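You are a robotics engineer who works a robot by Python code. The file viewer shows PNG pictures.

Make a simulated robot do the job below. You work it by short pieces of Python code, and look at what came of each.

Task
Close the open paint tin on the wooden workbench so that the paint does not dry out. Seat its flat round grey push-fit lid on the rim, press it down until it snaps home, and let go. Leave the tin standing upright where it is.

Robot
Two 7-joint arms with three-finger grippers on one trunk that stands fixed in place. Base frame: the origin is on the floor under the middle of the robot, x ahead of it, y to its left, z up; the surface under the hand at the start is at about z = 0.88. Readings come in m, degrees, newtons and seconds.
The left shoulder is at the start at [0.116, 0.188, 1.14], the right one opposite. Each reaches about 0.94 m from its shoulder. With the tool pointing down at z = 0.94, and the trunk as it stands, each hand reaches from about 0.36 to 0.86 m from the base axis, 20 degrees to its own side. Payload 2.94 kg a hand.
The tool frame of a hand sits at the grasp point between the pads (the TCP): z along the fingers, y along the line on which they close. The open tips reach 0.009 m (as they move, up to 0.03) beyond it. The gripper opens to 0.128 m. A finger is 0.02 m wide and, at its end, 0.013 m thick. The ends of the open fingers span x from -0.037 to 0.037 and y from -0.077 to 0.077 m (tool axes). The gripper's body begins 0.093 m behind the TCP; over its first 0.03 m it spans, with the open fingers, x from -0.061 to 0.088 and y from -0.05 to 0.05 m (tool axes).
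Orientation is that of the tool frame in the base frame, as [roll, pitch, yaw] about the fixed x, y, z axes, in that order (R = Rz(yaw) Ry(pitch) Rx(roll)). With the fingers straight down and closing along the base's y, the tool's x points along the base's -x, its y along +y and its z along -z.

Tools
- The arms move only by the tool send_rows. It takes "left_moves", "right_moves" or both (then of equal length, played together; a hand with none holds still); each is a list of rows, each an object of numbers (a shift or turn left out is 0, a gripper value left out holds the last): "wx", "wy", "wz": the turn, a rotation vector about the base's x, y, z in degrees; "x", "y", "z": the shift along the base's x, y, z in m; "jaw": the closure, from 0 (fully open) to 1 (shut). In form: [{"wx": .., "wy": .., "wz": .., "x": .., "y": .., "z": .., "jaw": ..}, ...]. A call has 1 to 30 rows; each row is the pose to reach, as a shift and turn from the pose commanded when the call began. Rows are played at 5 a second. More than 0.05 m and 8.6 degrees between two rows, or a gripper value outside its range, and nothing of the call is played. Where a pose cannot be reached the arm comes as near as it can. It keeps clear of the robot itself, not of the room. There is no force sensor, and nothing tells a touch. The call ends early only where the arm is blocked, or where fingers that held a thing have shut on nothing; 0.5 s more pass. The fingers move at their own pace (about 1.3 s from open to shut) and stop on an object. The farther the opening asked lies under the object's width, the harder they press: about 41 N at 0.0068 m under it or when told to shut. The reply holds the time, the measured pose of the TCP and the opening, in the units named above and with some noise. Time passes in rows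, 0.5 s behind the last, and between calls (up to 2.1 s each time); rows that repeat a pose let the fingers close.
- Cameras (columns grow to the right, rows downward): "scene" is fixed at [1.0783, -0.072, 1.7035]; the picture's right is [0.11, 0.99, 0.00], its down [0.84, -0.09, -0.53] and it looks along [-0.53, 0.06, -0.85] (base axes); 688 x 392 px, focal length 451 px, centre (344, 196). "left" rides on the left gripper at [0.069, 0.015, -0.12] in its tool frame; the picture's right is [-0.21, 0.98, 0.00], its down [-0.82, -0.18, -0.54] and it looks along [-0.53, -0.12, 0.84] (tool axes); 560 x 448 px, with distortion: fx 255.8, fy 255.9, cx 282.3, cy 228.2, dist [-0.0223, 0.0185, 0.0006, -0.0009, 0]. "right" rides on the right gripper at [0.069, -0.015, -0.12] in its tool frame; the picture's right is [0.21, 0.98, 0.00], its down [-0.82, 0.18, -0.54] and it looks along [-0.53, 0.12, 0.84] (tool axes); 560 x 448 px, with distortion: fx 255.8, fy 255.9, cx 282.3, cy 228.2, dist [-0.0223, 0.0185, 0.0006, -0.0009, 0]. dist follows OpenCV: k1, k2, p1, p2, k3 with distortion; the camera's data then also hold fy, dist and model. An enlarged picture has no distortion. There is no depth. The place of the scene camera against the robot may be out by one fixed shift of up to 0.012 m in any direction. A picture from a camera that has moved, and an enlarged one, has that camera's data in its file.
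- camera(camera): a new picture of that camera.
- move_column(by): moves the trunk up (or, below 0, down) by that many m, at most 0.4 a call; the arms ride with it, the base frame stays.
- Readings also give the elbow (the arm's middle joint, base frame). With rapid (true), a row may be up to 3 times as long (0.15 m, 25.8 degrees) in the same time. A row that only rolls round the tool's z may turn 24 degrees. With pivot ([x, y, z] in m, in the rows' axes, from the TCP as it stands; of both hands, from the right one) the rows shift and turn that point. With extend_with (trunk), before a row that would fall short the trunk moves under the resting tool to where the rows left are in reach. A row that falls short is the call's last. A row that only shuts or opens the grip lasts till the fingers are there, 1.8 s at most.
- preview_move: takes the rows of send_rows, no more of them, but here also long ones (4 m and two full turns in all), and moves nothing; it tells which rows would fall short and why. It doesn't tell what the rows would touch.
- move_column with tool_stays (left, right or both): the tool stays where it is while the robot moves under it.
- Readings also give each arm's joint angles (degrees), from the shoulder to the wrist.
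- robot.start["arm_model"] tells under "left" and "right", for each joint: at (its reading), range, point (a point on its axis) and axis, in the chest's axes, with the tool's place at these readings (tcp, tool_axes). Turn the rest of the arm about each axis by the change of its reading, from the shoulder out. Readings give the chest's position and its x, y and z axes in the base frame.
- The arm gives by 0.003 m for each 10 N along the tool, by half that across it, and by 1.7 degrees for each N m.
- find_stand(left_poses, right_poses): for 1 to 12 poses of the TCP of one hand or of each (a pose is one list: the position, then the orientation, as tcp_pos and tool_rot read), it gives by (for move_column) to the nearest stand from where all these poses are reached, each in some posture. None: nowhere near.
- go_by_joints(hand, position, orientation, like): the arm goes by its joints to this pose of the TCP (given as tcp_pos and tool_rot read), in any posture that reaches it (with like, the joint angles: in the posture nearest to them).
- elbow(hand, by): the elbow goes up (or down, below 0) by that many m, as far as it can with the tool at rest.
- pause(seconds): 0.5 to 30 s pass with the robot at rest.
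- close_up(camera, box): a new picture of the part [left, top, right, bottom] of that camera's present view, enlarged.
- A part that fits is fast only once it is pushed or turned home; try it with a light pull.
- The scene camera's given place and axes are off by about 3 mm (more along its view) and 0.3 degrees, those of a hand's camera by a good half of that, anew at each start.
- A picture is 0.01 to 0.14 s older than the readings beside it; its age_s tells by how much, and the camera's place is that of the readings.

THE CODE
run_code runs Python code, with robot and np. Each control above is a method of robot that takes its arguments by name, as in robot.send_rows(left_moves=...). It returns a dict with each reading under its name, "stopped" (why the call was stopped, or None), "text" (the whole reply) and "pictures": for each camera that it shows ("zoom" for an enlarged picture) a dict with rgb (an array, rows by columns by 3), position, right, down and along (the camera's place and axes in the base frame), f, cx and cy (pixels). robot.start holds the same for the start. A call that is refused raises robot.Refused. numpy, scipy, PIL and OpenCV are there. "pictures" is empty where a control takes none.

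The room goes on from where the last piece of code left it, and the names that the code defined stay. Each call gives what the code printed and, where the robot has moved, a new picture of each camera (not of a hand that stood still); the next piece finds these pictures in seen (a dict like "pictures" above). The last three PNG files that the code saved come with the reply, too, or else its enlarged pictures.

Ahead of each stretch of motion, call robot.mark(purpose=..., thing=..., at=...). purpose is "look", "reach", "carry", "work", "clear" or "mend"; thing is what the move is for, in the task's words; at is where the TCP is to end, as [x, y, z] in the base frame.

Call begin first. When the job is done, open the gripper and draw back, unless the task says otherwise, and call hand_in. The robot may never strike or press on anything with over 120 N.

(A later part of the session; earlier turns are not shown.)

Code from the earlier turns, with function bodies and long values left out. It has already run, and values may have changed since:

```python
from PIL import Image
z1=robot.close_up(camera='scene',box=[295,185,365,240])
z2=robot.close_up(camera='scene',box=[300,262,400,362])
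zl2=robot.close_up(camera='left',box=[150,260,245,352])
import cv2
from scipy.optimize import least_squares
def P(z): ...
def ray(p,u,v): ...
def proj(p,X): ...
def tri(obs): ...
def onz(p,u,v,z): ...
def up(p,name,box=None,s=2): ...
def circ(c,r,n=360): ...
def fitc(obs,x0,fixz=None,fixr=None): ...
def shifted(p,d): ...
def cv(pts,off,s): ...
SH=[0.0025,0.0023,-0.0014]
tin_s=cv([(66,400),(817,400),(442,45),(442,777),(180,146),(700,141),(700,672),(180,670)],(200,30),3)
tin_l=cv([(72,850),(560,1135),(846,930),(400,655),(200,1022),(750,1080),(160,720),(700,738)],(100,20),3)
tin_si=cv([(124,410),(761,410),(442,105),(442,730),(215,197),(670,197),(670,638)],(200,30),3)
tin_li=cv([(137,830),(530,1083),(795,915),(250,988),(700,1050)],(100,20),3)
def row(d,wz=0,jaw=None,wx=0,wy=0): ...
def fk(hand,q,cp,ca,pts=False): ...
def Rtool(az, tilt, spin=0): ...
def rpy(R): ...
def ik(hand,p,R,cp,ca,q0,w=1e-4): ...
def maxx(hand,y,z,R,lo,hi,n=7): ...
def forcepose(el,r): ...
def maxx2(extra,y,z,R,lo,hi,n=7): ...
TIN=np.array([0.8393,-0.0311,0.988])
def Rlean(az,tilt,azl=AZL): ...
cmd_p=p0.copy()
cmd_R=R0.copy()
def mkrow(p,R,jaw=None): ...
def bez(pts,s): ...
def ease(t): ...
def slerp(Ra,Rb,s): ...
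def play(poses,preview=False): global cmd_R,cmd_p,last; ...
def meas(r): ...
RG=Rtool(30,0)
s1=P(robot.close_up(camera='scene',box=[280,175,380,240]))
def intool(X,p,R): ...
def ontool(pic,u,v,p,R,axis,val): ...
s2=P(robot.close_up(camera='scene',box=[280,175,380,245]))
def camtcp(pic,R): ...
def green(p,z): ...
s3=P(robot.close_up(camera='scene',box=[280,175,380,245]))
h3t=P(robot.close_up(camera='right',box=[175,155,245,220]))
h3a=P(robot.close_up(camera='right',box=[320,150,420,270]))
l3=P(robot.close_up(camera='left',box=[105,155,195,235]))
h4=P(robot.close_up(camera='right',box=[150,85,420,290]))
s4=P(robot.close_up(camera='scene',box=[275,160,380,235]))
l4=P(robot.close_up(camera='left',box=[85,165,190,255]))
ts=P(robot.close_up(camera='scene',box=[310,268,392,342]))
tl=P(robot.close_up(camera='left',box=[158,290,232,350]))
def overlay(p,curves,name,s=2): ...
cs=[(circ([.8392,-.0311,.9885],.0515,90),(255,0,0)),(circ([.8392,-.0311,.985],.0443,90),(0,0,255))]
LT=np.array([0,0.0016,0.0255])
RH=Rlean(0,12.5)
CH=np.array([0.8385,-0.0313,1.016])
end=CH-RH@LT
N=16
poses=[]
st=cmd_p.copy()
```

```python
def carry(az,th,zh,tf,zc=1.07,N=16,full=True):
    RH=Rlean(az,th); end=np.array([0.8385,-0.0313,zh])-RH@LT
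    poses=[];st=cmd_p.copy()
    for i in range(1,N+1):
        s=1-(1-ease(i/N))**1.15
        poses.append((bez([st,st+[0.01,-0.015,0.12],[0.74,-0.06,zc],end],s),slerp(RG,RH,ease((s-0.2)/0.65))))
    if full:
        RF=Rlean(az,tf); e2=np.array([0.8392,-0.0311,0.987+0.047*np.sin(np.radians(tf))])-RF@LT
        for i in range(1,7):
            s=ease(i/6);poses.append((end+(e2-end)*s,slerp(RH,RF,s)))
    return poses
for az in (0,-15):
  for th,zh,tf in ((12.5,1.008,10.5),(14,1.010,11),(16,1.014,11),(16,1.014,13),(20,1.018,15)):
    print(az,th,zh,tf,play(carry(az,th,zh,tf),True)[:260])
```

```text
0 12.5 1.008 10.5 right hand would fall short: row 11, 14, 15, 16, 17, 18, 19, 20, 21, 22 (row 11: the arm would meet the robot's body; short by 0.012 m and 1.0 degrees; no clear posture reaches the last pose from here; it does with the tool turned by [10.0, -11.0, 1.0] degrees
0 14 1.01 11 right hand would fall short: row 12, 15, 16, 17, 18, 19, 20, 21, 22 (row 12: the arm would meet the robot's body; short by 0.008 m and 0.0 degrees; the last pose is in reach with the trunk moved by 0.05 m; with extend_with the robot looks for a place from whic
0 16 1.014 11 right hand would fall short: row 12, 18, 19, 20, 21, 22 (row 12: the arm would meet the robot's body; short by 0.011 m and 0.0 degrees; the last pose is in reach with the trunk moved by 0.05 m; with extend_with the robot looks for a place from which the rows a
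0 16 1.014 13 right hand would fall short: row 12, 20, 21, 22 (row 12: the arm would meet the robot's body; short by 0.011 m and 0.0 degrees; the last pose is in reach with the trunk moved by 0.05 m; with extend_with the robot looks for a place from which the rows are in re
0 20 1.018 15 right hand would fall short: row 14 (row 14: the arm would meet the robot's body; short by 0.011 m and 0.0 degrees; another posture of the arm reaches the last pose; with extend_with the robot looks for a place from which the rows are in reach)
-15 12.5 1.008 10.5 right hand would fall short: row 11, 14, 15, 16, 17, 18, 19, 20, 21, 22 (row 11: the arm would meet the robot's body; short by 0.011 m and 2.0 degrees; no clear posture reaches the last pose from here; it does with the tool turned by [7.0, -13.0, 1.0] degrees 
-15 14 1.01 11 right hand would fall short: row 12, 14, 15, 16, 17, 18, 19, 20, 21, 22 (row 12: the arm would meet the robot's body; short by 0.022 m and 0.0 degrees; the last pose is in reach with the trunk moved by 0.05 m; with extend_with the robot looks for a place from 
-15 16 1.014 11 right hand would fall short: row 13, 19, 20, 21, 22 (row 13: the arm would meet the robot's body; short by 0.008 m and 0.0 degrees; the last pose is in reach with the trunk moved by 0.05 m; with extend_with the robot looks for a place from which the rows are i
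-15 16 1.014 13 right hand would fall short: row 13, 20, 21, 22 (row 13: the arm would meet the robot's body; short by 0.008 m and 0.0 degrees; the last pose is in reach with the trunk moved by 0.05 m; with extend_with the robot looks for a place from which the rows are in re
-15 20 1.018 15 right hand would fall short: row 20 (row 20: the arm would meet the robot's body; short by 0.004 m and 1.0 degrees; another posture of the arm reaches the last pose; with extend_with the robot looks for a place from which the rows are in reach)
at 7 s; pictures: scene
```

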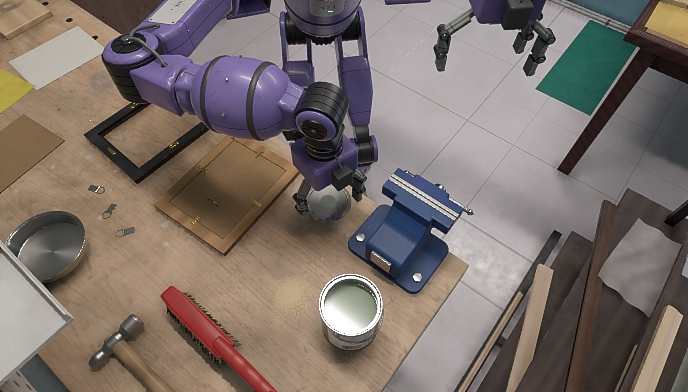

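```python
import re
def short(t): 
    return re.sub(r'; with extend_with.*','',t)
for tf in (10.6,10.8,11,11.5,12):
    print(tf,short(play(carry(0,14,1.010,tf),True)))
base=carry(0,14,1.010,11.5,full=False)
for az,t in ((-16,18),(-78,13),(-78,16)):
  for z in (1.04,1.015,0.995):
    print(az,t,z,short(play(base+[(np.array([0.832 if az<-50 else 0.853,-0.033,z]),Rlean(az,t))],True)))
```

```text
10.6 right hand would fall short: row 12, 15, 16, 17, 18, 19, 20, 21, 22 (row 12: the arm would meet the robot's body; short by 0.008 m and 0.0 degrees; no clear posture reaches the last pose from here; it does with the tool turned by [10.0, -11.0, 1.0] degrees about the base axes
10.8 right hand would fall short: row 12, 15, 16, 17, 18, 19, 20, 21, 22 (row 12: the arm would meet the robot's body; short by 0.008 m and 0.0 degrees; no clear posture reaches the last pose from here; it does with the tool turned by [10.0, -11.0, 2.0] degrees about the base axes
11 right hand would fall short: row 12, 15, 16, 17, 18, 19, 20, 21, 22 (row 12: the arm would meet the robot's body; short by 0.008 m and 0.0 degrees; the last pose is in reach with the trunk moved by 0.05 m
11.5 right hand would fall short: row 12, 15, 16, 17, 18, 19, 20, 21, 22 (row 12: the arm would meet the robot's body; short by 0.008 m and 0.0 degrees; the last pose is in reach with the trunk moved by 0.05 m
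12 right hand would fall short: row 12, 15, 16, 17, 18, 19, 20, 21, 22 (row 12: the arm would meet the robot's body; short by 0.008 m and 0.0 degrees; the last pose is in reach with the trunk moved by 0.05 m
-16 18 1.04 right hand would fall short: row 12, 15, 16, 17 (row 12: the arm would meet the robot's body; short by 0.008 m and 0.0 degrees; the last pose is in reach with the trunk moved by 0.05 m
-16 18 1.015 right hand would fall short: row 12, 15, 16, 17 (row 12: the arm would meet the robot's body; short by 0.008 m and 0.0 degrees; another posture of the arm reaches the last pose
-16 18 0.995 right hand would fall short: row 12, 15, 16 (row 12: the arm would meet the robot's body; short by 0.008 m and 0.0 degrees; another posture of the arm reaches the last pose
-78 13 1.04 right hand would fall short: row 12, 15, 16, 17 (row 12: the arm would meet the robot's body; short by 0.008 m and 0.0 degrees; the last pose is in reach with the trunk moved by 0.05 m
-78 13 1.015 right hand would fall short: row 12, 15, 16, 17 (row 12: the arm would meet the robot's body; short by 0.008 m and 0.0 degrees; another posture of the arm reaches the last pose
-78 13 0.995 right hand would fall short: row 12, 15, 16, 17 (row 12: the arm would meet the robot's body; short by 0.008 m and 0.0 degrees; another posture of the arm reaches the last pose
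-78 16 1.04 right hand would fall short: row 12, 15, 16, 17 (row 12: the arm would meet the robot's body; short by 0.008 m and 0.0 degrees; another posture of the arm reaches the last pose
-78 16 1.015 right hand would fall short: row 12, 15, 16, 17 (row 12: the arm would meet the robot's body; short by 0.008 m and 0.0 degrees; another posture of the arm reaches the last pose
-78 16 0.995 right hand would fall short: row 12, 15, 16, 17 (row 12: the arm would meet the robot's body; short by 0.008 m and 0.0 degrees; another posture of the arm reaches the last pose
at 7 s; pictures: scene
```

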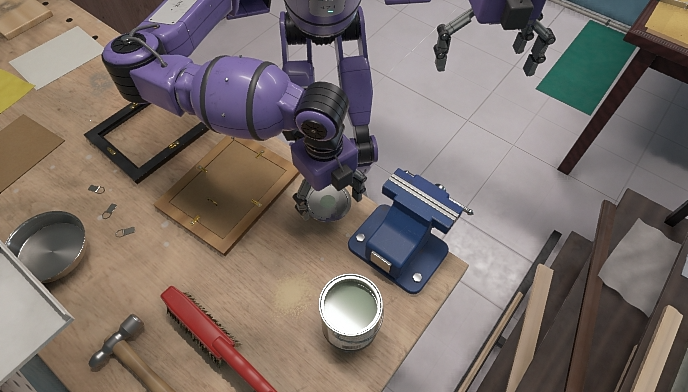

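```python
robot.mark(purpose='carry',thing='lid',at=[0.605,-0.052,1.0])
r4=robot.move_column(by=0.05)
print(r4['text'])
cp=np.array(r4['chest position']);ca=r4['chest axes']
hc=robot.camera(camera='right')['pictures']['right']
print(camtcp(h4,RG),camtcp(hc,RG),fk('right',r4['right_joint angles'],cp,ca,True)[2][1])
cmd_p=cmd_p+[0,0,0.05]
for az,th,zh,tf in ((0,13,1.012,11),(0,14,1.016,11.5),(-10,14,1.016,11.5),(0,15,1.018,12)):
    print(az,th,zh,tf,short(play(carry(az,th,zh,tf),True)))
```

```text
time_s: 8.1
left_tcp_pos: [0.5214, 0.2209, 1.2369]
left_tool_rot: [-179.9, -0.1, 180.0]
left_gripper_width: 0.1279
left_joint angles: [133.5, 81.4, -64.2, 98.7, 115.5, -115.2, 55.0]
left_elbow: [0.3269, 0.449, 1.3208]
right_tcp_pos: [0.6048, -0.0513, 0.9989]
right_tool_rot: [-180.0, 0.0, -149.9]
right_gripper_width: 0.0955
right_joint angles: [107.7, 52.7, -59.1, 95.0, -91.1, 101.3, -144.1]
right_elbow: [0.4423, -0.3402, 1.1736]
trunk travel left (down, up): [-0.383, 0.164]
chest position: [0.059, 0.0009, 1.1758]
chest axes: [[0.8658, 0.0, -0.5003], [0.0, 1.0, 0.0], [0.5003, 0.0, 0.8658]]
[ 0.60515575 -0.05040962  0.9501    ] [ 0.60555575 -0.05090962  0.9994    ] [ 0.10753768 -0.18935985  1.17876694]
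0 13 1.012 11 right hand would fall short: row 14 (row 14: the arm would meet the robot's body; short by 0.009 m and 0.0 degrees; another posture of the arm reaches the last pose
0 14 1.016 11.5 right hand would fall short: row 14 (row 14: the arm would meet the robot's body; short by 0.01 m and 0.0 degrees; another posture of the arm reaches the last pose
-10 14 1.016 11.5 right hand would fall short: row 14 (row 14: the arm would meet the robot's body; short by 0.01 m and 0.0 degrees; another posture of the arm reaches the last pose
0 15 1.018 12 right hand would fall short: row 14 (row 14: the arm would meet the robot's body; short by 0.012 m and 0.0 degrees; another posture of the arm reaches the last pose
at 8 s; pictures: scene, right, left
```

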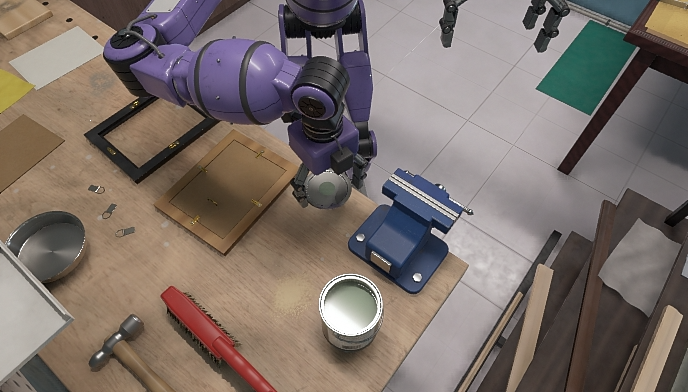

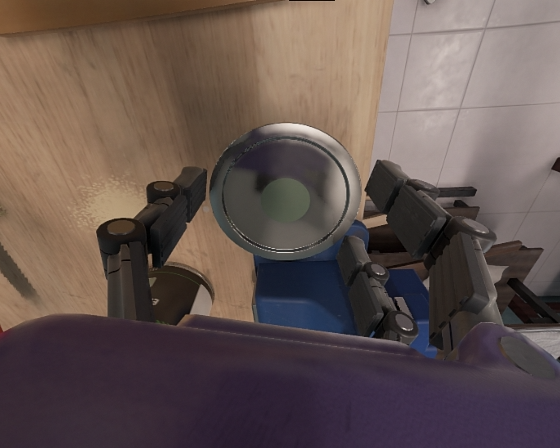

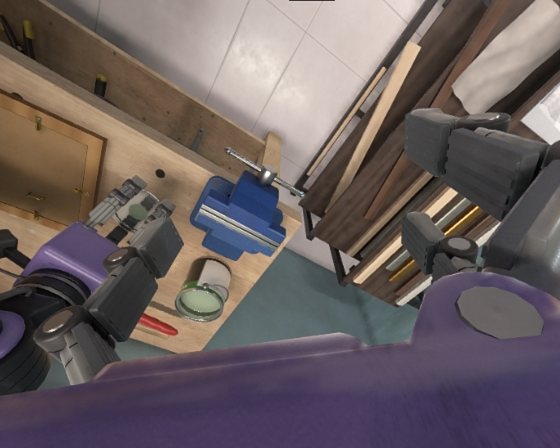

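```python
tl2=P(robot.close_up(camera='left',box=[165,272,235,330]))
def carry(az,th,zh,tf,zc=1.055,N=16,full=True,dy=0,over=0):
    RH=Rlean(az,th); end=np.array([0.8385,-0.0313,zh])-RH@LT
    poses=[];st=cmd_p.copy()
    for i in range(1,N+1):
        s=1-(1-ease(i/N))**1.15
        k=ease((s-0.1)/0.75)
        poses.append((bez([st,st+[0.03,-0.015,0.06],[0.74,-0.06+dy,zc],end],s),Rlean(30+(az-30)*k,th*k+over*np.sin(np.pi*s**3))))
    if full:
        RF=Rlean(az,tf); e2=np.array([0.8392,-0.0311,0.987+0.047*np.sin(np.radians(tf))])-RF@LT
        for i in range(1,7):
            s=ease(i/6);poses.append((end+(e2-end)*s,slerp(RH,RF,s)))
    return poses
for kw in (dict(),dict(N=12),dict(N=14),dict(N=20),dict(dy=-0.05),dict(over=4)):
  for az,th,zh,tf in ((0,13,1.012,11.3),(0,15,1.016,11.5),(0,18,1.018,11.5)):
    print(kw,az,th,zh,tf,short(play(carry(az,th,zh,tf,**kw),True))[:170])
overlay(tl2,cs,'b.png')
```

```text
{} 0 13 1.012 11.3 right hand would fall short: row 14 (row 14: the arm would meet the robot's body; short by 0.011 m and 0.0 degrees; another posture of the arm reaches the last pose
{} 0 15 1.016 11.5 right hand would fall short: row 20 (row 20: the arm would meet the robot's body; short by 0.003 m and 1.0 degrees; another posture of the arm reaches the last pose
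{} 0 18 1.018 11.5 right hand would fall short: row 20 (row 20: the arm would meet the robot's body; short by 0.005 m and 2.0 degrees; another posture of the arm reaches the last pose
{'N': 12} 0 13 1.012 11.3 right hand would fall short: row 10 (row 10: the arm would meet the robot's body; short by 0.009 m and 0.0 degrees; another posture of the arm reaches the last pose
{'N': 12} 0 15 1.016 11.5 right hand would fall short: row 15 (row 15: the arm would meet the robot's body; short by 0.004 m and 1.0 degrees; another posture of the arm reaches the last pose
{'N': 12} 0 18 1.018 11.5 right hand would fall short: row 16 (row 16: the arm would meet the robot's body; short by 0.005 m and 2.0 degrees; another posture of the arm reaches the last pose
{'N': 14} 0 13 1.012 11.3 right hand would fall short: row 12 (row 12: the arm would meet the robot's body; short by 0.008 m and 0.0 degrees; another posture of the arm reaches the last pose
{'N': 14} 0 15 1.016 11.5 right hand would fall short: row 17 (row 17: the arm would meet the robot's body; short by 0.004 m and 1.0 degrees; another posture of the arm reaches the last pose
{'N': 14} 0 18 1.018 11.5 right hand would fall short: row 18 (row 18: the arm would meet the robot's body; short by 0.005 m and 2.0 degrees; another posture of the arm reaches the last pose
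{'N': 20} 0 13 1.012 11.3 right hand would fall short: row 17 (row 17: the arm would meet the robot's body; short by 0.008 m and 0.0 degrees; another posture of the arm reaches the last pose
{'N': 20} 0 15 1.016 11.5 right hand would fall short: row 19 (row 19: the arm would meet the robot's body; short by 0.004 m and 0.0 degrees; another posture of the arm reaches the last pose
{'N': 20} 0 18 1.018 11.5 right hand would fall short: row 24 (row 24: the arm would meet the robot's body; short by 0.005 m and 2.0 degrees; another posture of the arm reaches the last pose
{'dy': -0.05} 0 13 1.012 11.3 right hand would fall short: row 14 (row 14: the arm would meet the robot's body; short by 0.013 m and 0.0 degrees; another posture of the arm reaches the last pose
{'dy': -0.05} 0 15 1.016 11.5 right hand would fall short: row 20 (row 20: the arm would meet the robot's body; short by 0.005 m and 1.0 degrees; another posture of the arm reaches the last pose
{'dy': -0.05} 0 18 1.018 11.5 right hand would fall short: row 20 (row 20: the arm would meet the robot's body; short by 0.005 m and 2.0 degrees; another posture of the arm reaches the last pose
{'over': 4} 0 13 1.012 11.3 right hand would fall short: row 14 (row 14: the arm would meet the robot's body; short by 0.01 m and 1.0 degrees; another posture of the arm reaches the last pose
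{'over': 4} 0 15 1.016 11.5 right hand would fall short: row 20 (row 20: the arm would meet the robot's body; short by 0.005 m and 1.0 degrees; another posture of the arm reaches the last pose
{'over': 4} 0 18 1.018 11.5 right hand would fall short: row 20 (row 20: the arm would meet the robot's body; short by 0.005 m and 1.0 degrees; another posture of the arm reaches the last pose
at 8 s; pictures: scene, b.png
```

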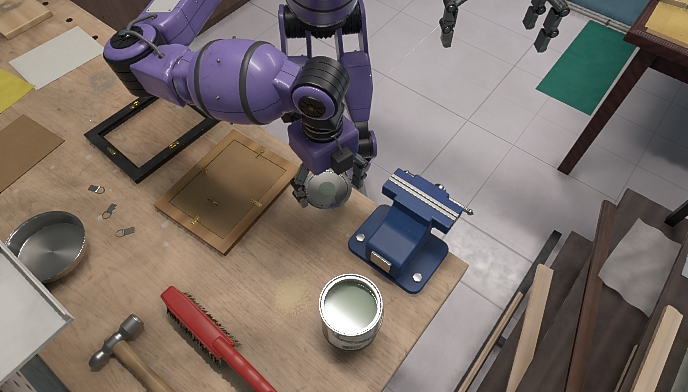

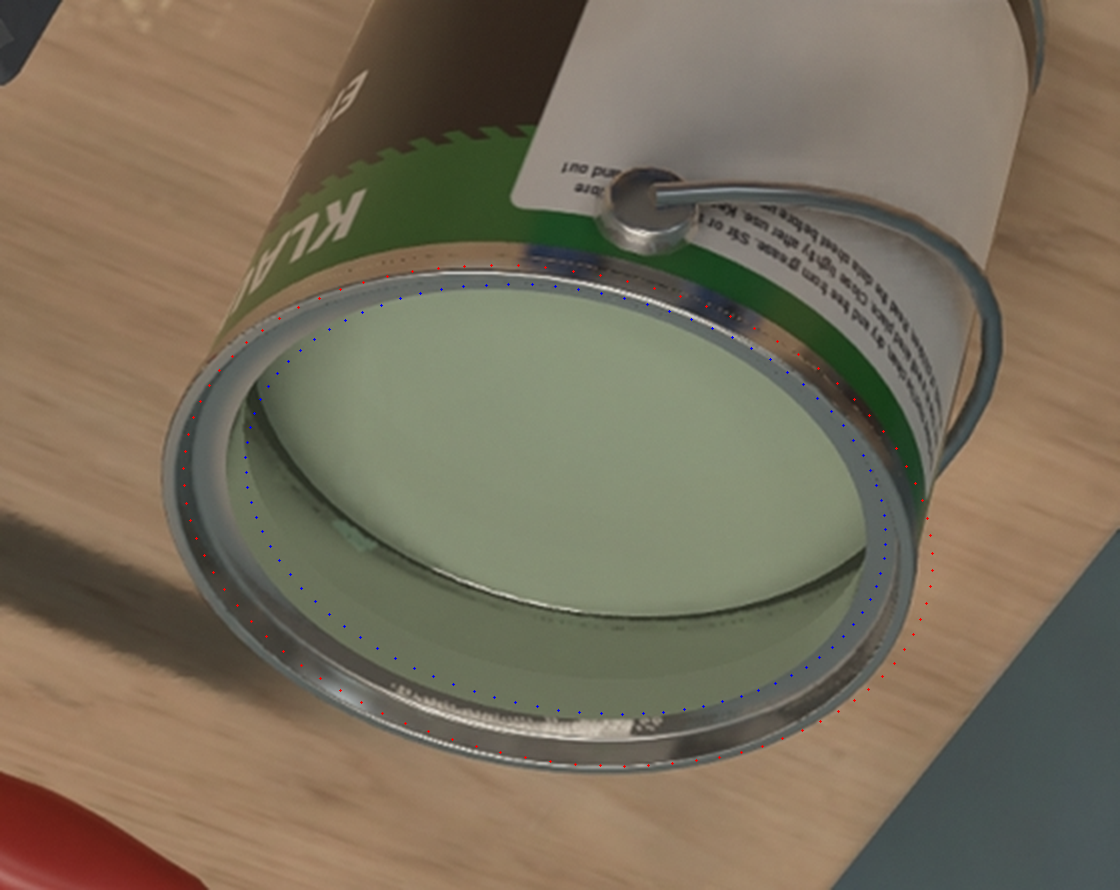

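```python
def fin(az,tf,dz=0,azl=12):
    RF=Rlean(az,tf,azl); return (np.array([0.8392,-0.0311,0.987+dz+0.047*np.sin(np.radians(tf))])-RF@LT,RF)
for az in (0,-30,-78):
  for tf in (11,11.5,12,12.5,13):
    print(az,tf,'long:',short(play([fin(az,15,0.017),fin(az,tf)],True))[:110],'| rows:',short(play(carry(az,15,1.016,tf,N=22 if az<-40 else 16),True))[:130])
q=np.array(r4['right_joint angles'])
for p in carry(0,15,1.016,11.5):
    q,e=ik('right',p[0],p[1],cp,ca,q); print(q,e,fk('right',q,cp,ca,True)[2][3].round(3))
```

```text
0 11 long: right hand would fall short: row 2 (row 2: the arm would meet the robot's body; short by 0.02 m and 4.0 degree | rows: right hand would fall short: row 20 (row 20: the arm would meet the robot's body; short by 0.005 m and 1.0 degrees; another postur
0 11.5 long: right hand would fall short: row 2 (row 2: the arm would meet the robot's body; short by 0.019 m and 4.0 degre | rows: right hand would fall short: row 20 (row 20: the arm would meet the robot's body; short by 0.003 m and 1.0 degrees; another postur
0 12 long: right hand would fall short: row 2 (row 2: the arm would meet the robot's body; short by 0.019 m and 3.0 degre | rows: every row is in reach
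0 12.5 long: right hand would fall short: row 2 (row 2: the arm would meet the robot's body; short by 0.007 m and 1.0 degre | rows: every row is in reach
0 13 long: every row is in reach | rows: every row is in reach
-30 11 long: right hand would fall short: row 2 (row 2: the arm would meet the robot's body; short by 0.02 m and 4.0 degree | rows: right hand would fall short: row 14 (row 14: the arm would meet the robot's body; short by 0.011 m and 0.0 degrees; another postur
-30 11.5 long: right hand would fall short: row 2 (row 2: the arm would meet the robot's body; short by 0.02 m and 3.0 degree | rows: right hand would fall short: row 14 (row 14: the arm would meet the robot's body; short by 0.011 m and 0.0 degrees; another postur
-30 12 long: right hand would fall short: row 2 (row 2: the arm would meet the robot's body; short by 0.007 m and 1.0 degre | rows: right hand would fall short: row 14 (row 14: the arm would meet the robot's body; short by 0.011 m and 0.0 degrees; another postur
-30 12.5 long: right hand would fall short: row 2 (row 2: the arm would meet the robot's body; short by 0.006 m and 1.0 degre | rows: right hand would fall short: row 14 (row 14: the arm would meet the robot's body; short by 0.011 m and 0.0 degrees; another postur
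-30 13 long: every row is in reach | rows: right hand would fall short: row 14 (row 14: the arm would meet the robot's body; short by 0.011 m and 0.0 degrees; another postur
-78 11 long: right hand would fall short: row 2 (row 2: the arm would meet the robot's body; short by 0.019 m and 4.0 degre | rows: right hand would fall short: row 26 (row 26: the arm would meet the robot's body; short by 0.005 m and 1.0 degrees; another postur
-78 11.5 long: right hand would fall short: row 2 (row 2: the arm would meet the robot's body; short by 0.019 m and 4.0 degre | rows: right hand would fall short: row 25 (row 25: the arm would meet the robot's body; short by 0.005 m and 1.0 degrees; another postur
-78 12 long: right hand would fall short: row 2 (row 2: the arm would meet the robot's body; short by 0.019 m and 3.0 degre | rows: every row is in reach
-78 12.5 long: every row is in reach | rows: every row is in reach
-78 13 long: every row is in reach | rows: every row is in reach
[ 107.8   52.9  -58.7   94.6  -90.9  101.6 -144.6] 0.0 [ 0.441 -0.339  1.173]
[ 108.4   52.8  -58.5   93.7  -90.6  102.1 -145.3] 0.0 [ 0.442 -0.337  1.177]
[ 109.3   52.6  -58.3   91.9  -90.4  102.8 -146.5] 0.0 [ 0.443 -0.335  1.181]
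[ 110.3   52.3  -58.2   89.6  -90.6  103.2 -147.4] 0.0 [ 0.444 -0.332  1.186]
[ 111.3   51.8  -58.1   87.1  -91.6  103.  -146.7] 0.0 [ 0.446 -0.327  1.191]
[ 112.5   51.5  -58.7   84.5  -93.   101.5 -144.4] 0.0 [ 0.447 -0.324  1.197]
[ 113.2   50.7  -58.8   81.5  -95.3   99.6 -141.2] 0.0 [ 0.449 -0.318  1.199]
[ 113.7   49.5  -59.    78.1  -97.8   97.3 -137.9] 0.0 [ 0.452 -0.31   1.2  ]
[ 115.2   48.2  -61.    73.8  -98.9   93.9 -135.4] 0.0 [ 0.455 -0.3    1.205]
[ 115.9   45.9  -61.4   68.4 -100.7   91.7 -134.8] 0.0 [ 0.459 -0.286  1.205]
[ 116.9   43.   -61.9   61.9 -101.7   90.  -136.6] 0.0 [ 0.464 -0.267  1.206]
[ 118.1   39.7  -62.4   54.4 -102.2   88.8 -140.2] 0.0 [ 0.468 -0.245  1.208]
[ 119.3   36.6  -62.8   47.4 -102.5   87.7 -143.8] 0.0 [ 0.471 -0.224  1.21 ]
[ 120.3   34.   -63.    41.5 -102.6   86.9 -146.8] 0.0 [ 0.472 -0.206  1.212]
[ 121.    32.3  -63.2   37.8 -102.6   86.3 -148.7] 0.0 [ 0.472 -0.195  1.214]
[ 121.2   31.8  -63.2   36.7 -102.6   86.2 -149.2] 0.0 [ 0.472 -0.191  1.214]
[ 121.3   31.4  -63.3   35.9 -102.6   86.2 -149.6] 0.0 [ 0.472 -0.189  1.214]
[ 121.4   30.5  -63.4   33.9 -102.4   86.4 -150.7] 0.0 [ 0.472 -0.183  1.213]
[ 121.7   29.1  -63.5   31.  -102.2   86.5 -152.2] 0.0 [ 0.472 -0.174  1.213]
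[ 122.1   27.6  -63.6   27.5 -102.    86.6 -153.9] 0.0 [ 0.471 -0.164  1.213]
[ 122.5   26.1  -63.7   24.3 -101.9   86.6 -155.6] 0.0 [ 0.471 -0.154  1.213]
[ 122.8   25.4  -63.7   22.8 -101.8   86.6 -156.4] 0.0 [ 0.47  -0.149  1.214]
at 8 s; pictures: scene
```

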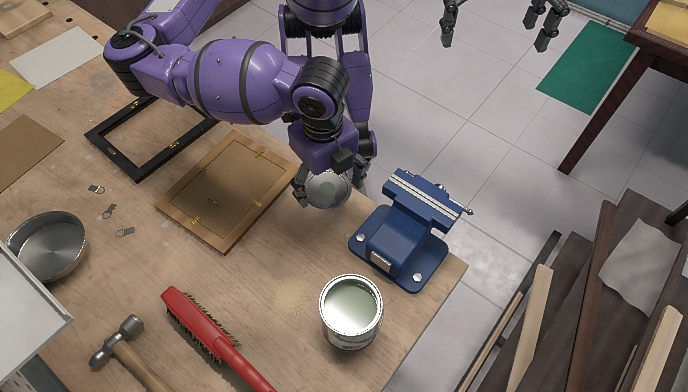

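```python
poses=carry(0,16,1.018,12,full=False)
print(np.round([p[0] for p in poses],3)[::2])
t=play(poses,True);print(t)
if t.startswith('every'):
    robot.mark(purpose='carry',thing='lid',at=[0.834,-0.034,1.022])
    r5=play(poses)
    h5=P(robot.close_up(camera='right',box=[160,70,410,280]))
    s5=P(robot.close_up(camera='scene',box=[295,260,410,355]))
    l5=P(robot.close_up(camera='left',box=[145,262,245,345]))
    LE=np.array([0,0.0016,0.0227])
    def lidcirc(p,R,r=0.047,n=90): return (circ(LE,r,n)@R.T)+p
    c2=cs+[(lidcirc(cmd_p,cmd_R),(0,255,0))]
    overlay(h5,c2,'a.png');overlay(shifted(s5,SH),c2,'b.png');overlay(l5,c2,'c.png')
```

```text
[[ 0.606 -0.052  1.003]
 [ 0.617 -0.056  1.017]
 [ 0.643 -0.059  1.035]
 [ 0.683 -0.059  1.047]
 [ 0.733 -0.054  1.051]
 [ 0.78  -0.047  1.048]
 [ 0.814 -0.039  1.045]
 [ 0.83  -0.035  1.043]]
every row is in reach
time_s: 12.0
left_tcp_pos: [0.5195, 0.2206, 1.2377]
left_tool_rot: [-179.9, 0.0, 180.0]
left_gripper_width: 0.1279
left_joint angles: [133.7, 81.3, -64.1, 98.6, 115.6, -115.4, 55.1]
left_elbow: [0.3292, 0.4462, 1.3197]
right_tcp_pos: [0.8307, -0.0331, 1.0418]
right_tool_rot: [176.5, 15.8, 179.4]
right_gripper_width: 0.0955
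right_joint angles: [118.2, 31.9, -54.5, 40.4, -110.7, 88.6, -148.0]
right_elbow: [0.4727, -0.1997, 1.1976]
right joints allow a turn about the tool's z of: [330.0, -20.0]
trunk travel left (down, up): [-0.383, 0.164]
chest position: [0.0598, -0.0007, 1.1755]
chest axes: [[0.8657, 0.0, -0.5006], [0.0, 1.0, 0.0], [0.5006, 0.0, 0.8657]]
cmd [ 0.8316 -0.0344  1.0424] [176.6  15.6 179.5]
at 12 s; pictures: scene, right, a.png, b.png, c.png
```

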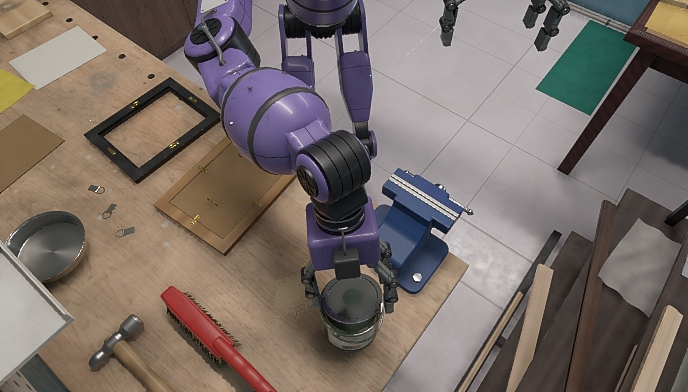

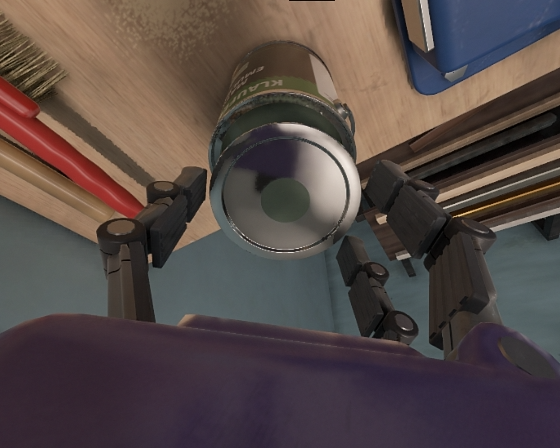

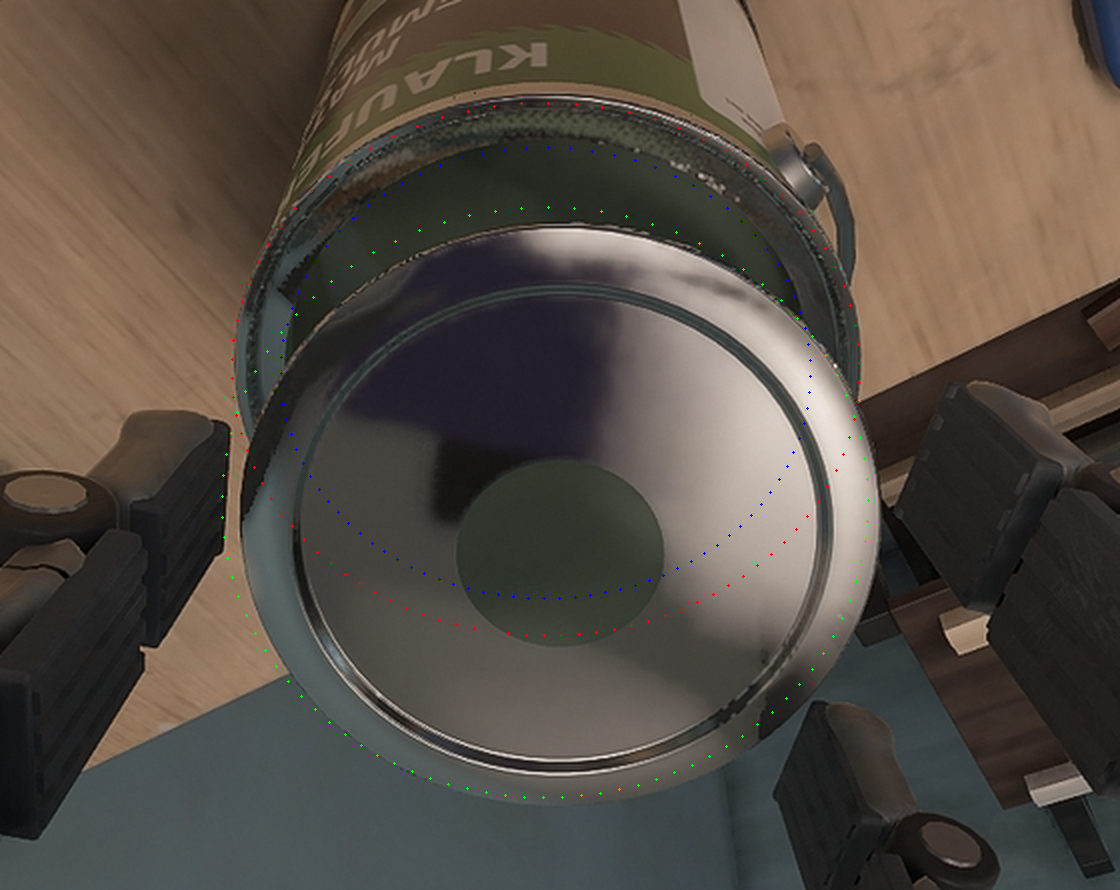

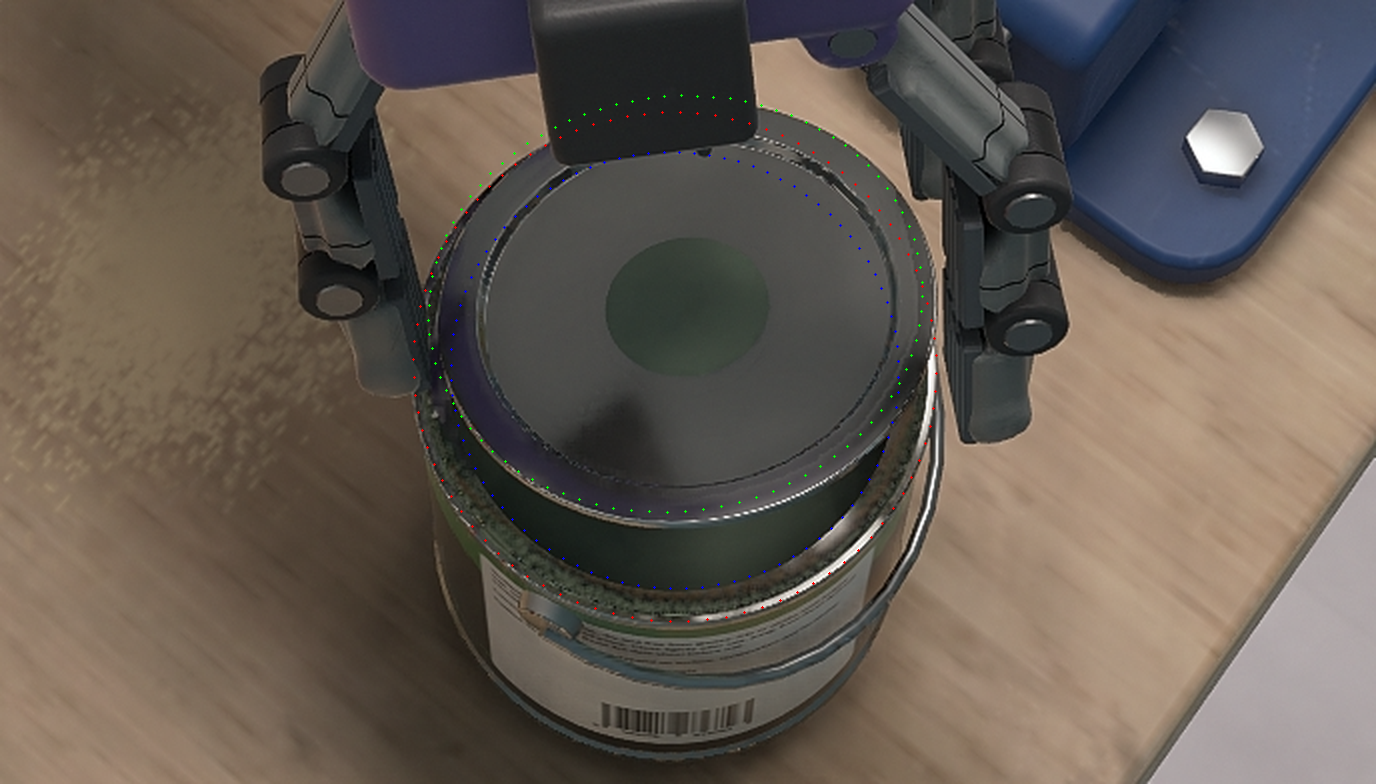

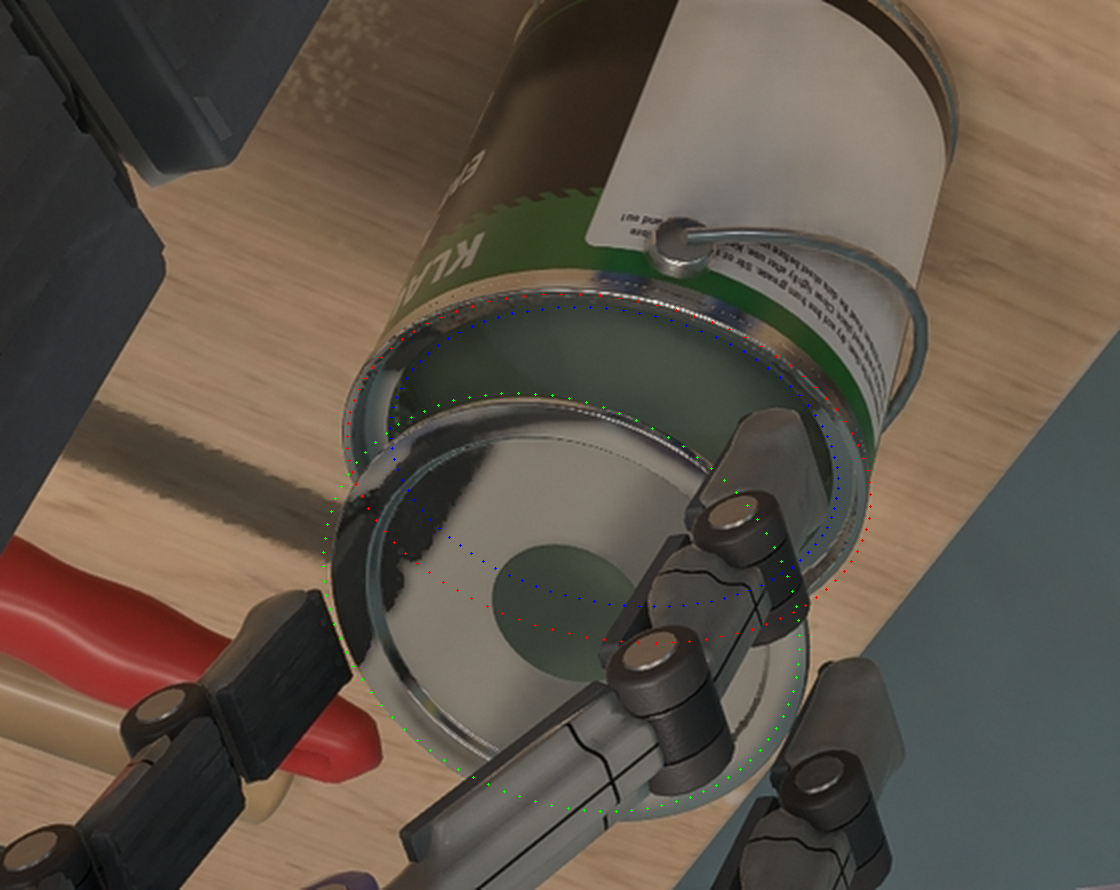

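```python
def imgres(p,pts,X):
    U=proj(p,X);out=[]
    for q in np.array(pts):
        i=np.argmin(((U-q)**2).sum(1));t=U[(i+1)%len(U)]-U[i-1];t/=np.linalg.norm(t)
        out.append((t[0]*(q-U[i])[1]-t[1]*(q-U[i])[0])/p['f']*((X[i]-p['position'])@p['along']))
    return np.array(out)
def calib(p,obs):
    v=TIN-p['position'];v/=np.linalg.norm(v);a=np.cross(v,[0,0,1]);a/=np.linalg.norm(a);b=np.cross(v,a)
    s=least_squares(lambda x:np.concatenate([imgres(shifted(p,x[0]*a+x[1]*b),pts,X) for pts,X in obs]),[0,0],x_scale=1e-3,diff_step=None)
    d=s.x[0]*a+s.x[1]*b;print('calib',d.round(4),s.fun.std().round(5));return shifted(p,d)
RO=circ([.8392,-.0311,.9885],.0517,720);RI=circ([.8392,-.0311,.985],.0443,720)
h=lambda pts:np.array(pts)/2
Ch=calib(h5,[(h([(234,360),(860,360),(545,96),(243,425)]),RO),(h([(545,141),(400,178),(700,182),(286,345),(780,258)]),RI)])
Cs=calib(shifted(s5,SH),[(h([(414,380),(940,370),(675,624),(490,548),(860,548)]),RO),(h([(675,591),(520,527),(830,527)]),RI)])
Cl=calib(l5,[(h([(342,430),(867,500),(560,292),(835,574)]),RO),(h([(387,420),(570,307),(834,490),(450,336),(750,358)]),RI)])
Lh=h([(240,530),(880,520),(560,224),(560,805),(335,306),(785,304),(335,722),(770,735)])
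Ls=h([(439,315),(937,305),(685,523),(515,467),(850,460),(860,152),(500,175)])
Ll=h([(331,570),(525,400),(806,660),(620,820),(400,435),(400,722),(680,441)])
M=lidcirc(cmd_p,cmd_R,n=720)
for use in ([(Ch,Lh),(Cs,Ls),(Cl,Ll)],[(Ch,Lh),(Cs,Ls)],[(Cl,Ll),(Cs,Ls)]):
    s=least_squares(lambda d:np.concatenate([imgres(p,pts,M+d) for p,pts in use]),[0,0,0],x_scale=1e-3)
    print(s.x.round(4),s.fun.std().round(5))
```

```text
calib [ 0.0007 -0.0002  0.0005] 0.00022
calib [-0.0001  0.      0.    ] 0.00029
calib [ 0.0005  0.0008 -0.0001] 0.00017
[0.0017 0.0021 0.0009] 0.00038
[0.0017 0.0021 0.0012] 0.00035
[0.0015 0.002  0.0007] 0.00037
at 12 s; pictures: none, as the robot has not moved
```

```python
OFF=np.array([0.0017,0.0021,0.0009])
def descent(tf,az=0,n=8,zr=0.987):
    RF=Rlean(az,tf); C=np.array([0.8392-0.0005,-0.0311-0.0001,zr+0.049*np.sin(np.radians(tf))])
    e=C-RF@LT-OFF; st=cmd_p.copy(); Rs=cmd_R.copy()
    out=[]
    for i in range(1,n+1):
        s=ease(i/n);sx=ease(i/(n-2))
        out.append((st+(e-st)*np.array([sx,sx,s]),slerp(Rs,RF,s)))
    return out
for tf in (10,10.5,11,11.3,11.6,12):
    print(tf,short(play(descent(tf),True)))
```

```text
10 every row is in reach
10.5 every row is in reach
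11 every row is in reach
11.3 every row is in reach
11.6 every row is in reach
12 every row is in reach
at 12 s; pictures: scene
```

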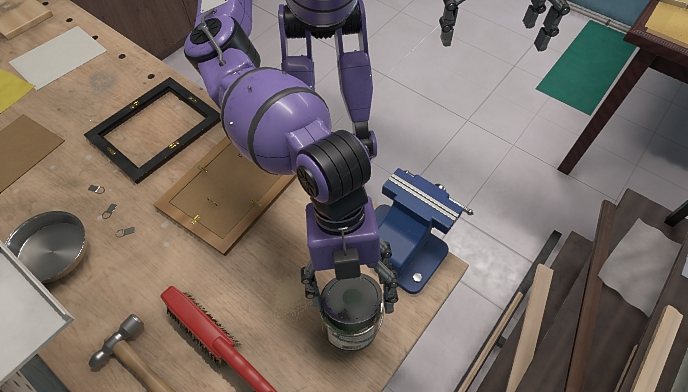

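```python
poses=descent(11,n=8)
robot.mark(purpose='carry',thing='lid',at=[float(x) for x in poses[-1][0]])
r6=play(poses)
h6=P(robot.close_up(camera='right',box=[160,70,410,280]))
s6=P(robot.close_up(camera='scene',box=[295,260,410,355]))
l6=P(robot.close_up(camera='left',box=[145,262,245,345]))
c2=cs+[(lidcirc(cmd_p+OFF,cmd_R),(0,255,0))]
overlay(shifted(h6,[.0007,-.0002,.0005]),c2,'a.png');overlay(shifted(s6,SH),c2,'b.png');overlay(shifted(l6,[.0005,.0008,-.0001]),c2,'c.png')
```

```text
time_s: 14.6
left_tcp_pos: [0.5194, 0.2208, 1.2374]
left_tool_rot: [-179.9, 0.0, 180.0]
left_gripper_width: 0.1279
left_joint angles: [133.2, 81.4, -64.2, 98.9, 115.5, -114.9, 55.0]
left_elbow: [0.3242, 0.451, 1.3226]
right_tcp_pos: [0.8319, -0.0363, 1.0203]
right_tool_rot: [177.6, 10.9, 179.9]
right_gripper_width: 0.0955
right_joint angles: [119.0, 23.1, -41.6, 23.3, -123.2, 91.3, -157.9]
right_elbow: [0.4706, -0.1459, 1.1998]
right joints allow a turn about the tool's z of: [330.0, -10.0]
trunk travel left (down, up): [-0.383, 0.164]
chest position: [0.0593, 0.0003, 1.1773]
chest axes: [[0.8675, 0.0, -0.4975], [0.0, 1.0, -0.0001], [0.4975, 0.0001, 0.8675]]
cmd [ 0.8322 -0.0359  1.0204] [177.7  10.8 179.8]
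at 15 s; pictures: scene, right, a.png, b.png, c.png
```

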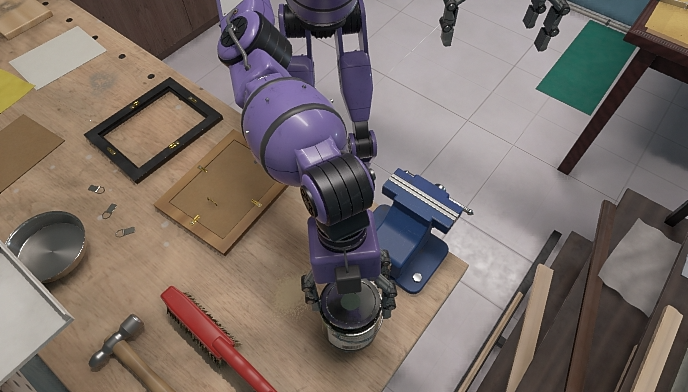

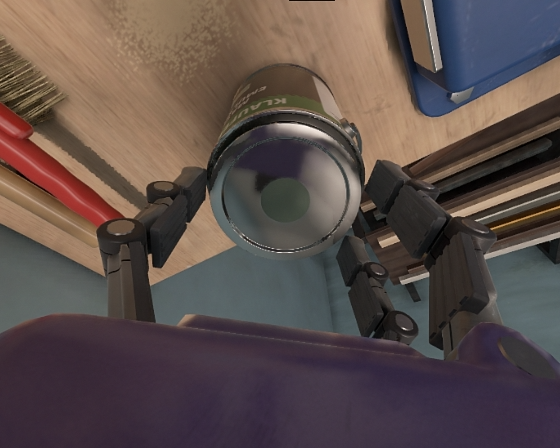

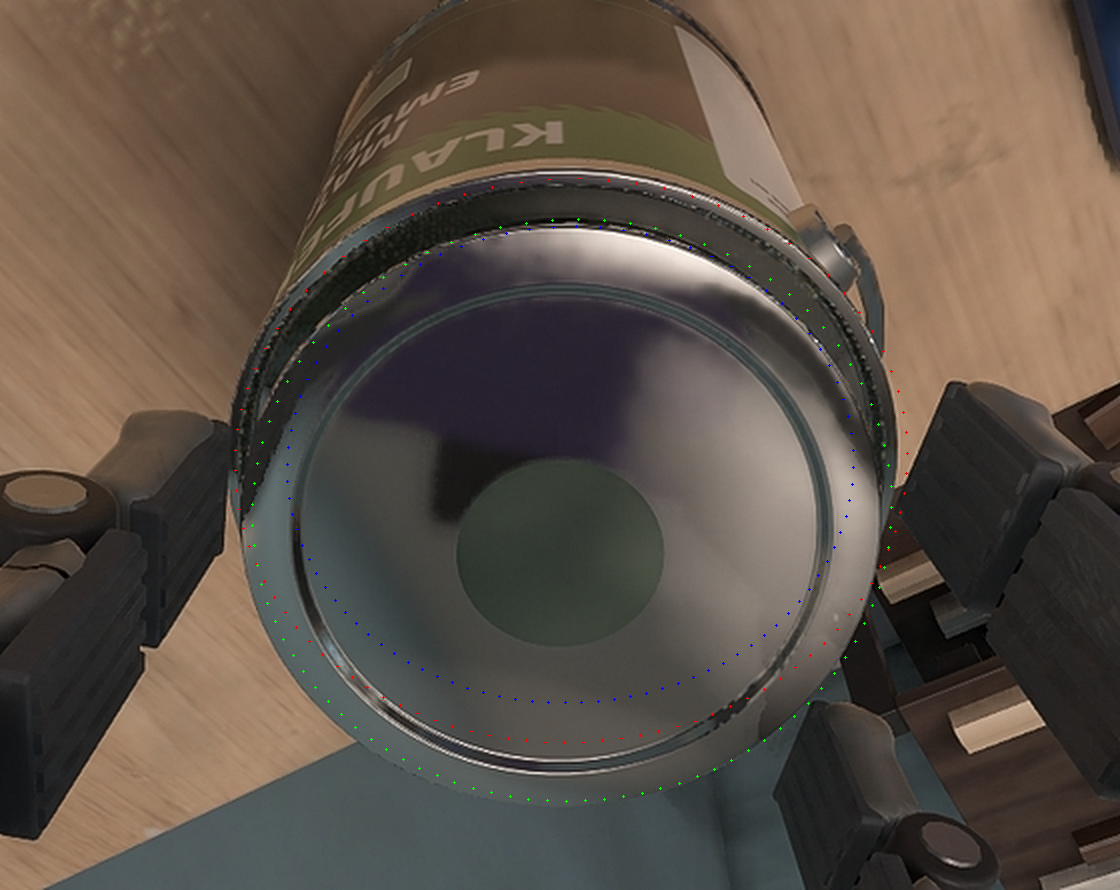

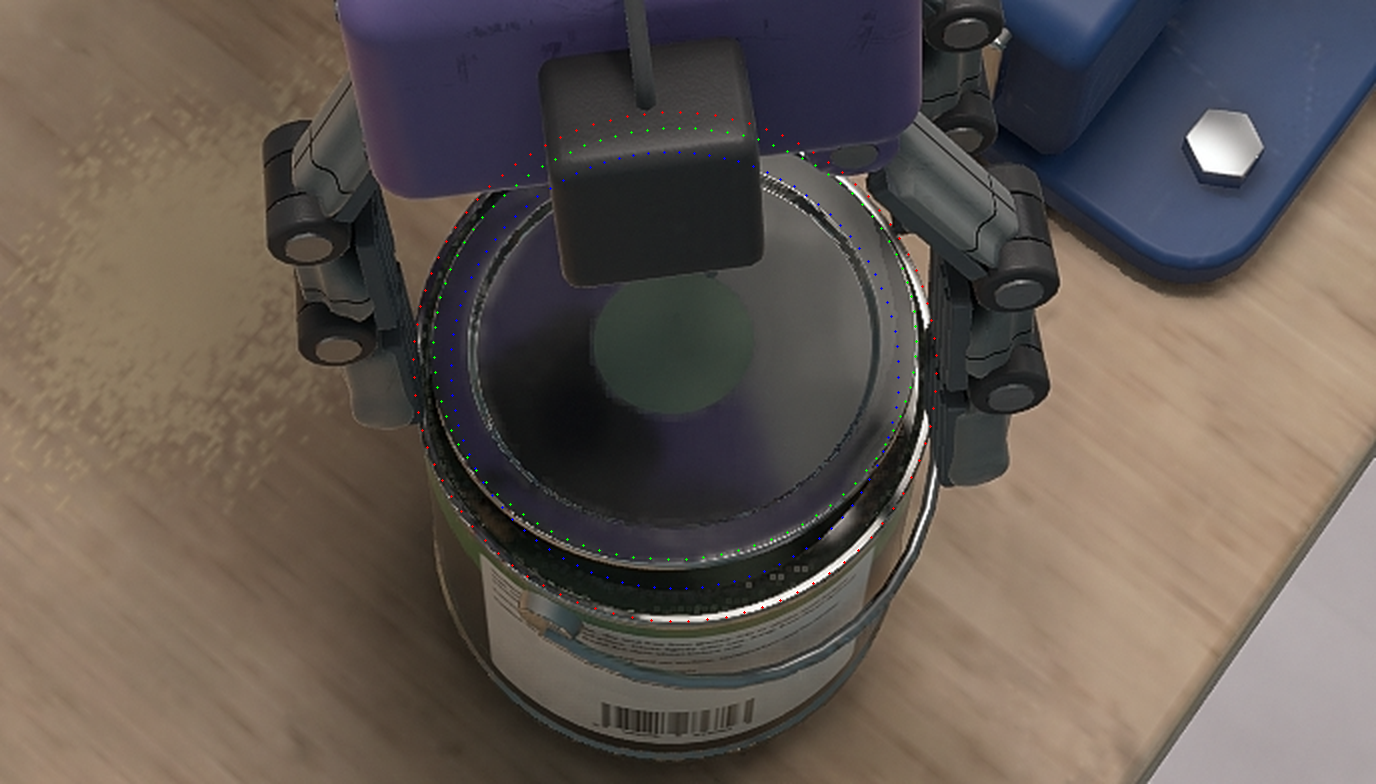

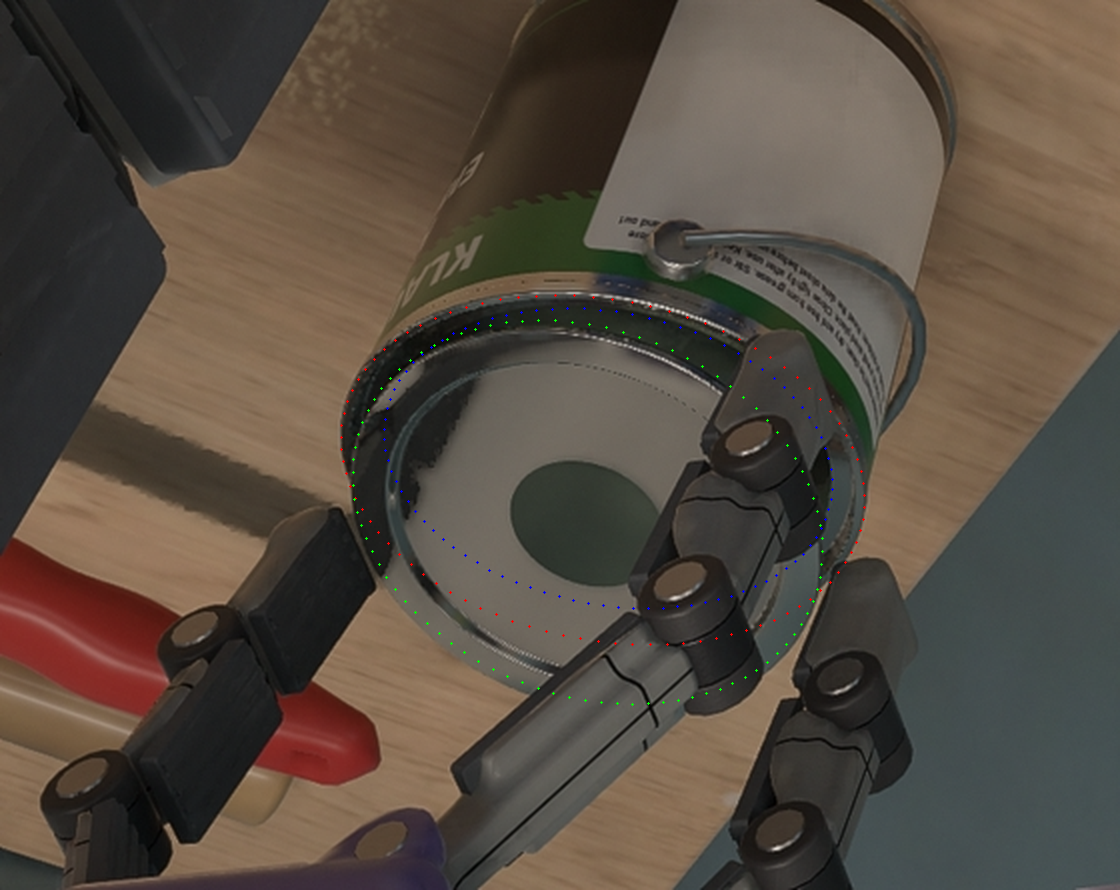

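```python
Ch=calib(h6,[(h([(230,440),(898,440),(565,170),(330,245),(800,246)]),RO)])
Cs=calib(shifted(s6,SH),[(h([(414,380),(940,370),(675,624),(490,548),(860,548)]),RO)])
Cl=calib(l6,[(h([(340,430),(865,500),(560,293),(833,575)]),RO)])
Ls=h([(431,355),(917,345),(672,565),(505,507),(840,500),(840,190),(490,212)])
Ll=h([(351,480),(545,328),(822,560),(640,712),(420,362),(430,638),(700,372)])
M=lidcirc(cmd_p+OFF,cmd_R,n=720)
for use in ([(Ch,Lh),(Cs,Ls),(Cl,Ll)],[(Ch,Lh),(Cs,Ls)],[(Cl,Ll),(Cs,Ls)]):
    s=least_squares(lambda d:np.concatenate([imgres(p,pts,M+d) for p,pts in use]),[0,0,0],x_scale=1e-3)
    print(s.x.round(4),s.fun.std().round(5),'underside centre',(cmd_p+OFF+cmd_R@LT+s.x).round(4))
for r in (r5,r6):
    print(fk('right',r['right_joint angles'],np.array(r['chest position']),r['chest axes'])[0].round(4))
print(camtcp(h5,Rlean(0,16)),camtcp(h6,cmd_R))
```

```text
calib [0.0013 0.0012 0.0011] 0.00036
calib [-0.0001 -0.0001  0.    ] 0.00027
calib [0.0009 0.0009 0.0002] 0.0001
[ 0.0012 -0.0004  0.0014] 0.00023 underside centre [ 0.8399 -0.0316  0.9977]
[ 0.0012 -0.0004  0.0013] 0.00021 underside centre [ 0.8399 -0.0316  0.9977]
[ 0.0013 -0.0004  0.0014] 0.00025 underside centre [ 0.84   -0.0316  0.9977]
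[ 0.8311 -0.0345  1.0426]
[ 0.8327 -0.0356  1.0209]
[ 0.83117811 -0.03319172  1.04261159] [ 0.83212775 -0.03640916  1.02187793]
at 15 s; pictures: none, as the robot has not moved
```

```python
e=cmd_p+[-0.0011,0.0003,0.0]
robot.mark(purpose='carry',thing='lid',at=[float(x) for x in e])
r7=play([(e,cmd_R),(e,cmd_R,0.15)])
h7=P(robot.close_up(camera='right',box=[160,70,410,280]))
s7=P(robot.close_up(camera='scene',box=[295,260,410,355]))
l7=P(robot.close_up(camera='left',box=[145,262,245,345]))
up(h7,'a.png');up(s7,'b.png');up(l7,'c.png')
```

```text
time_s: 15.6
left_tcp_pos: [0.5196, 0.2206, 1.2375]
left_tool_rot: [-179.9, 0.0, 180.0]
left_gripper_width: 0.1279
left_joint angles: [133.2, 81.4, -64.2, 98.9, 115.5, -114.9, 55.0]
left_elbow: [0.3242, 0.451, 1.3226]
right_tcp_pos: [0.8306, -0.0344, 1.0203]
right_tool_rot: [177.7, 10.7, 179.8]
right_gripper_width: 0.109
right_joint angles: [118.4, 23.5, -41.6, 24.8, -123.2, 91.7, -157.3]
right_elbow: [0.4711, -0.1491, 1.1984]
right joints allow a turn about the tool's z of: [330.0, -10.0]
trunk travel left (down, up): [-0.383, 0.164]
chest position: [0.0595, 0.0001, 1.1773]
chest axes: [[0.8674, 0.0, -0.4976], [0.0, 1.0, 0.0], [0.4976, 0.0, 0.8674]]
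cmd [ 0.8311 -0.0356  1.0204] [177.7  10.8 179.8]
at 16 s; pictures: scene, right, a.png, b.png, c.png
```

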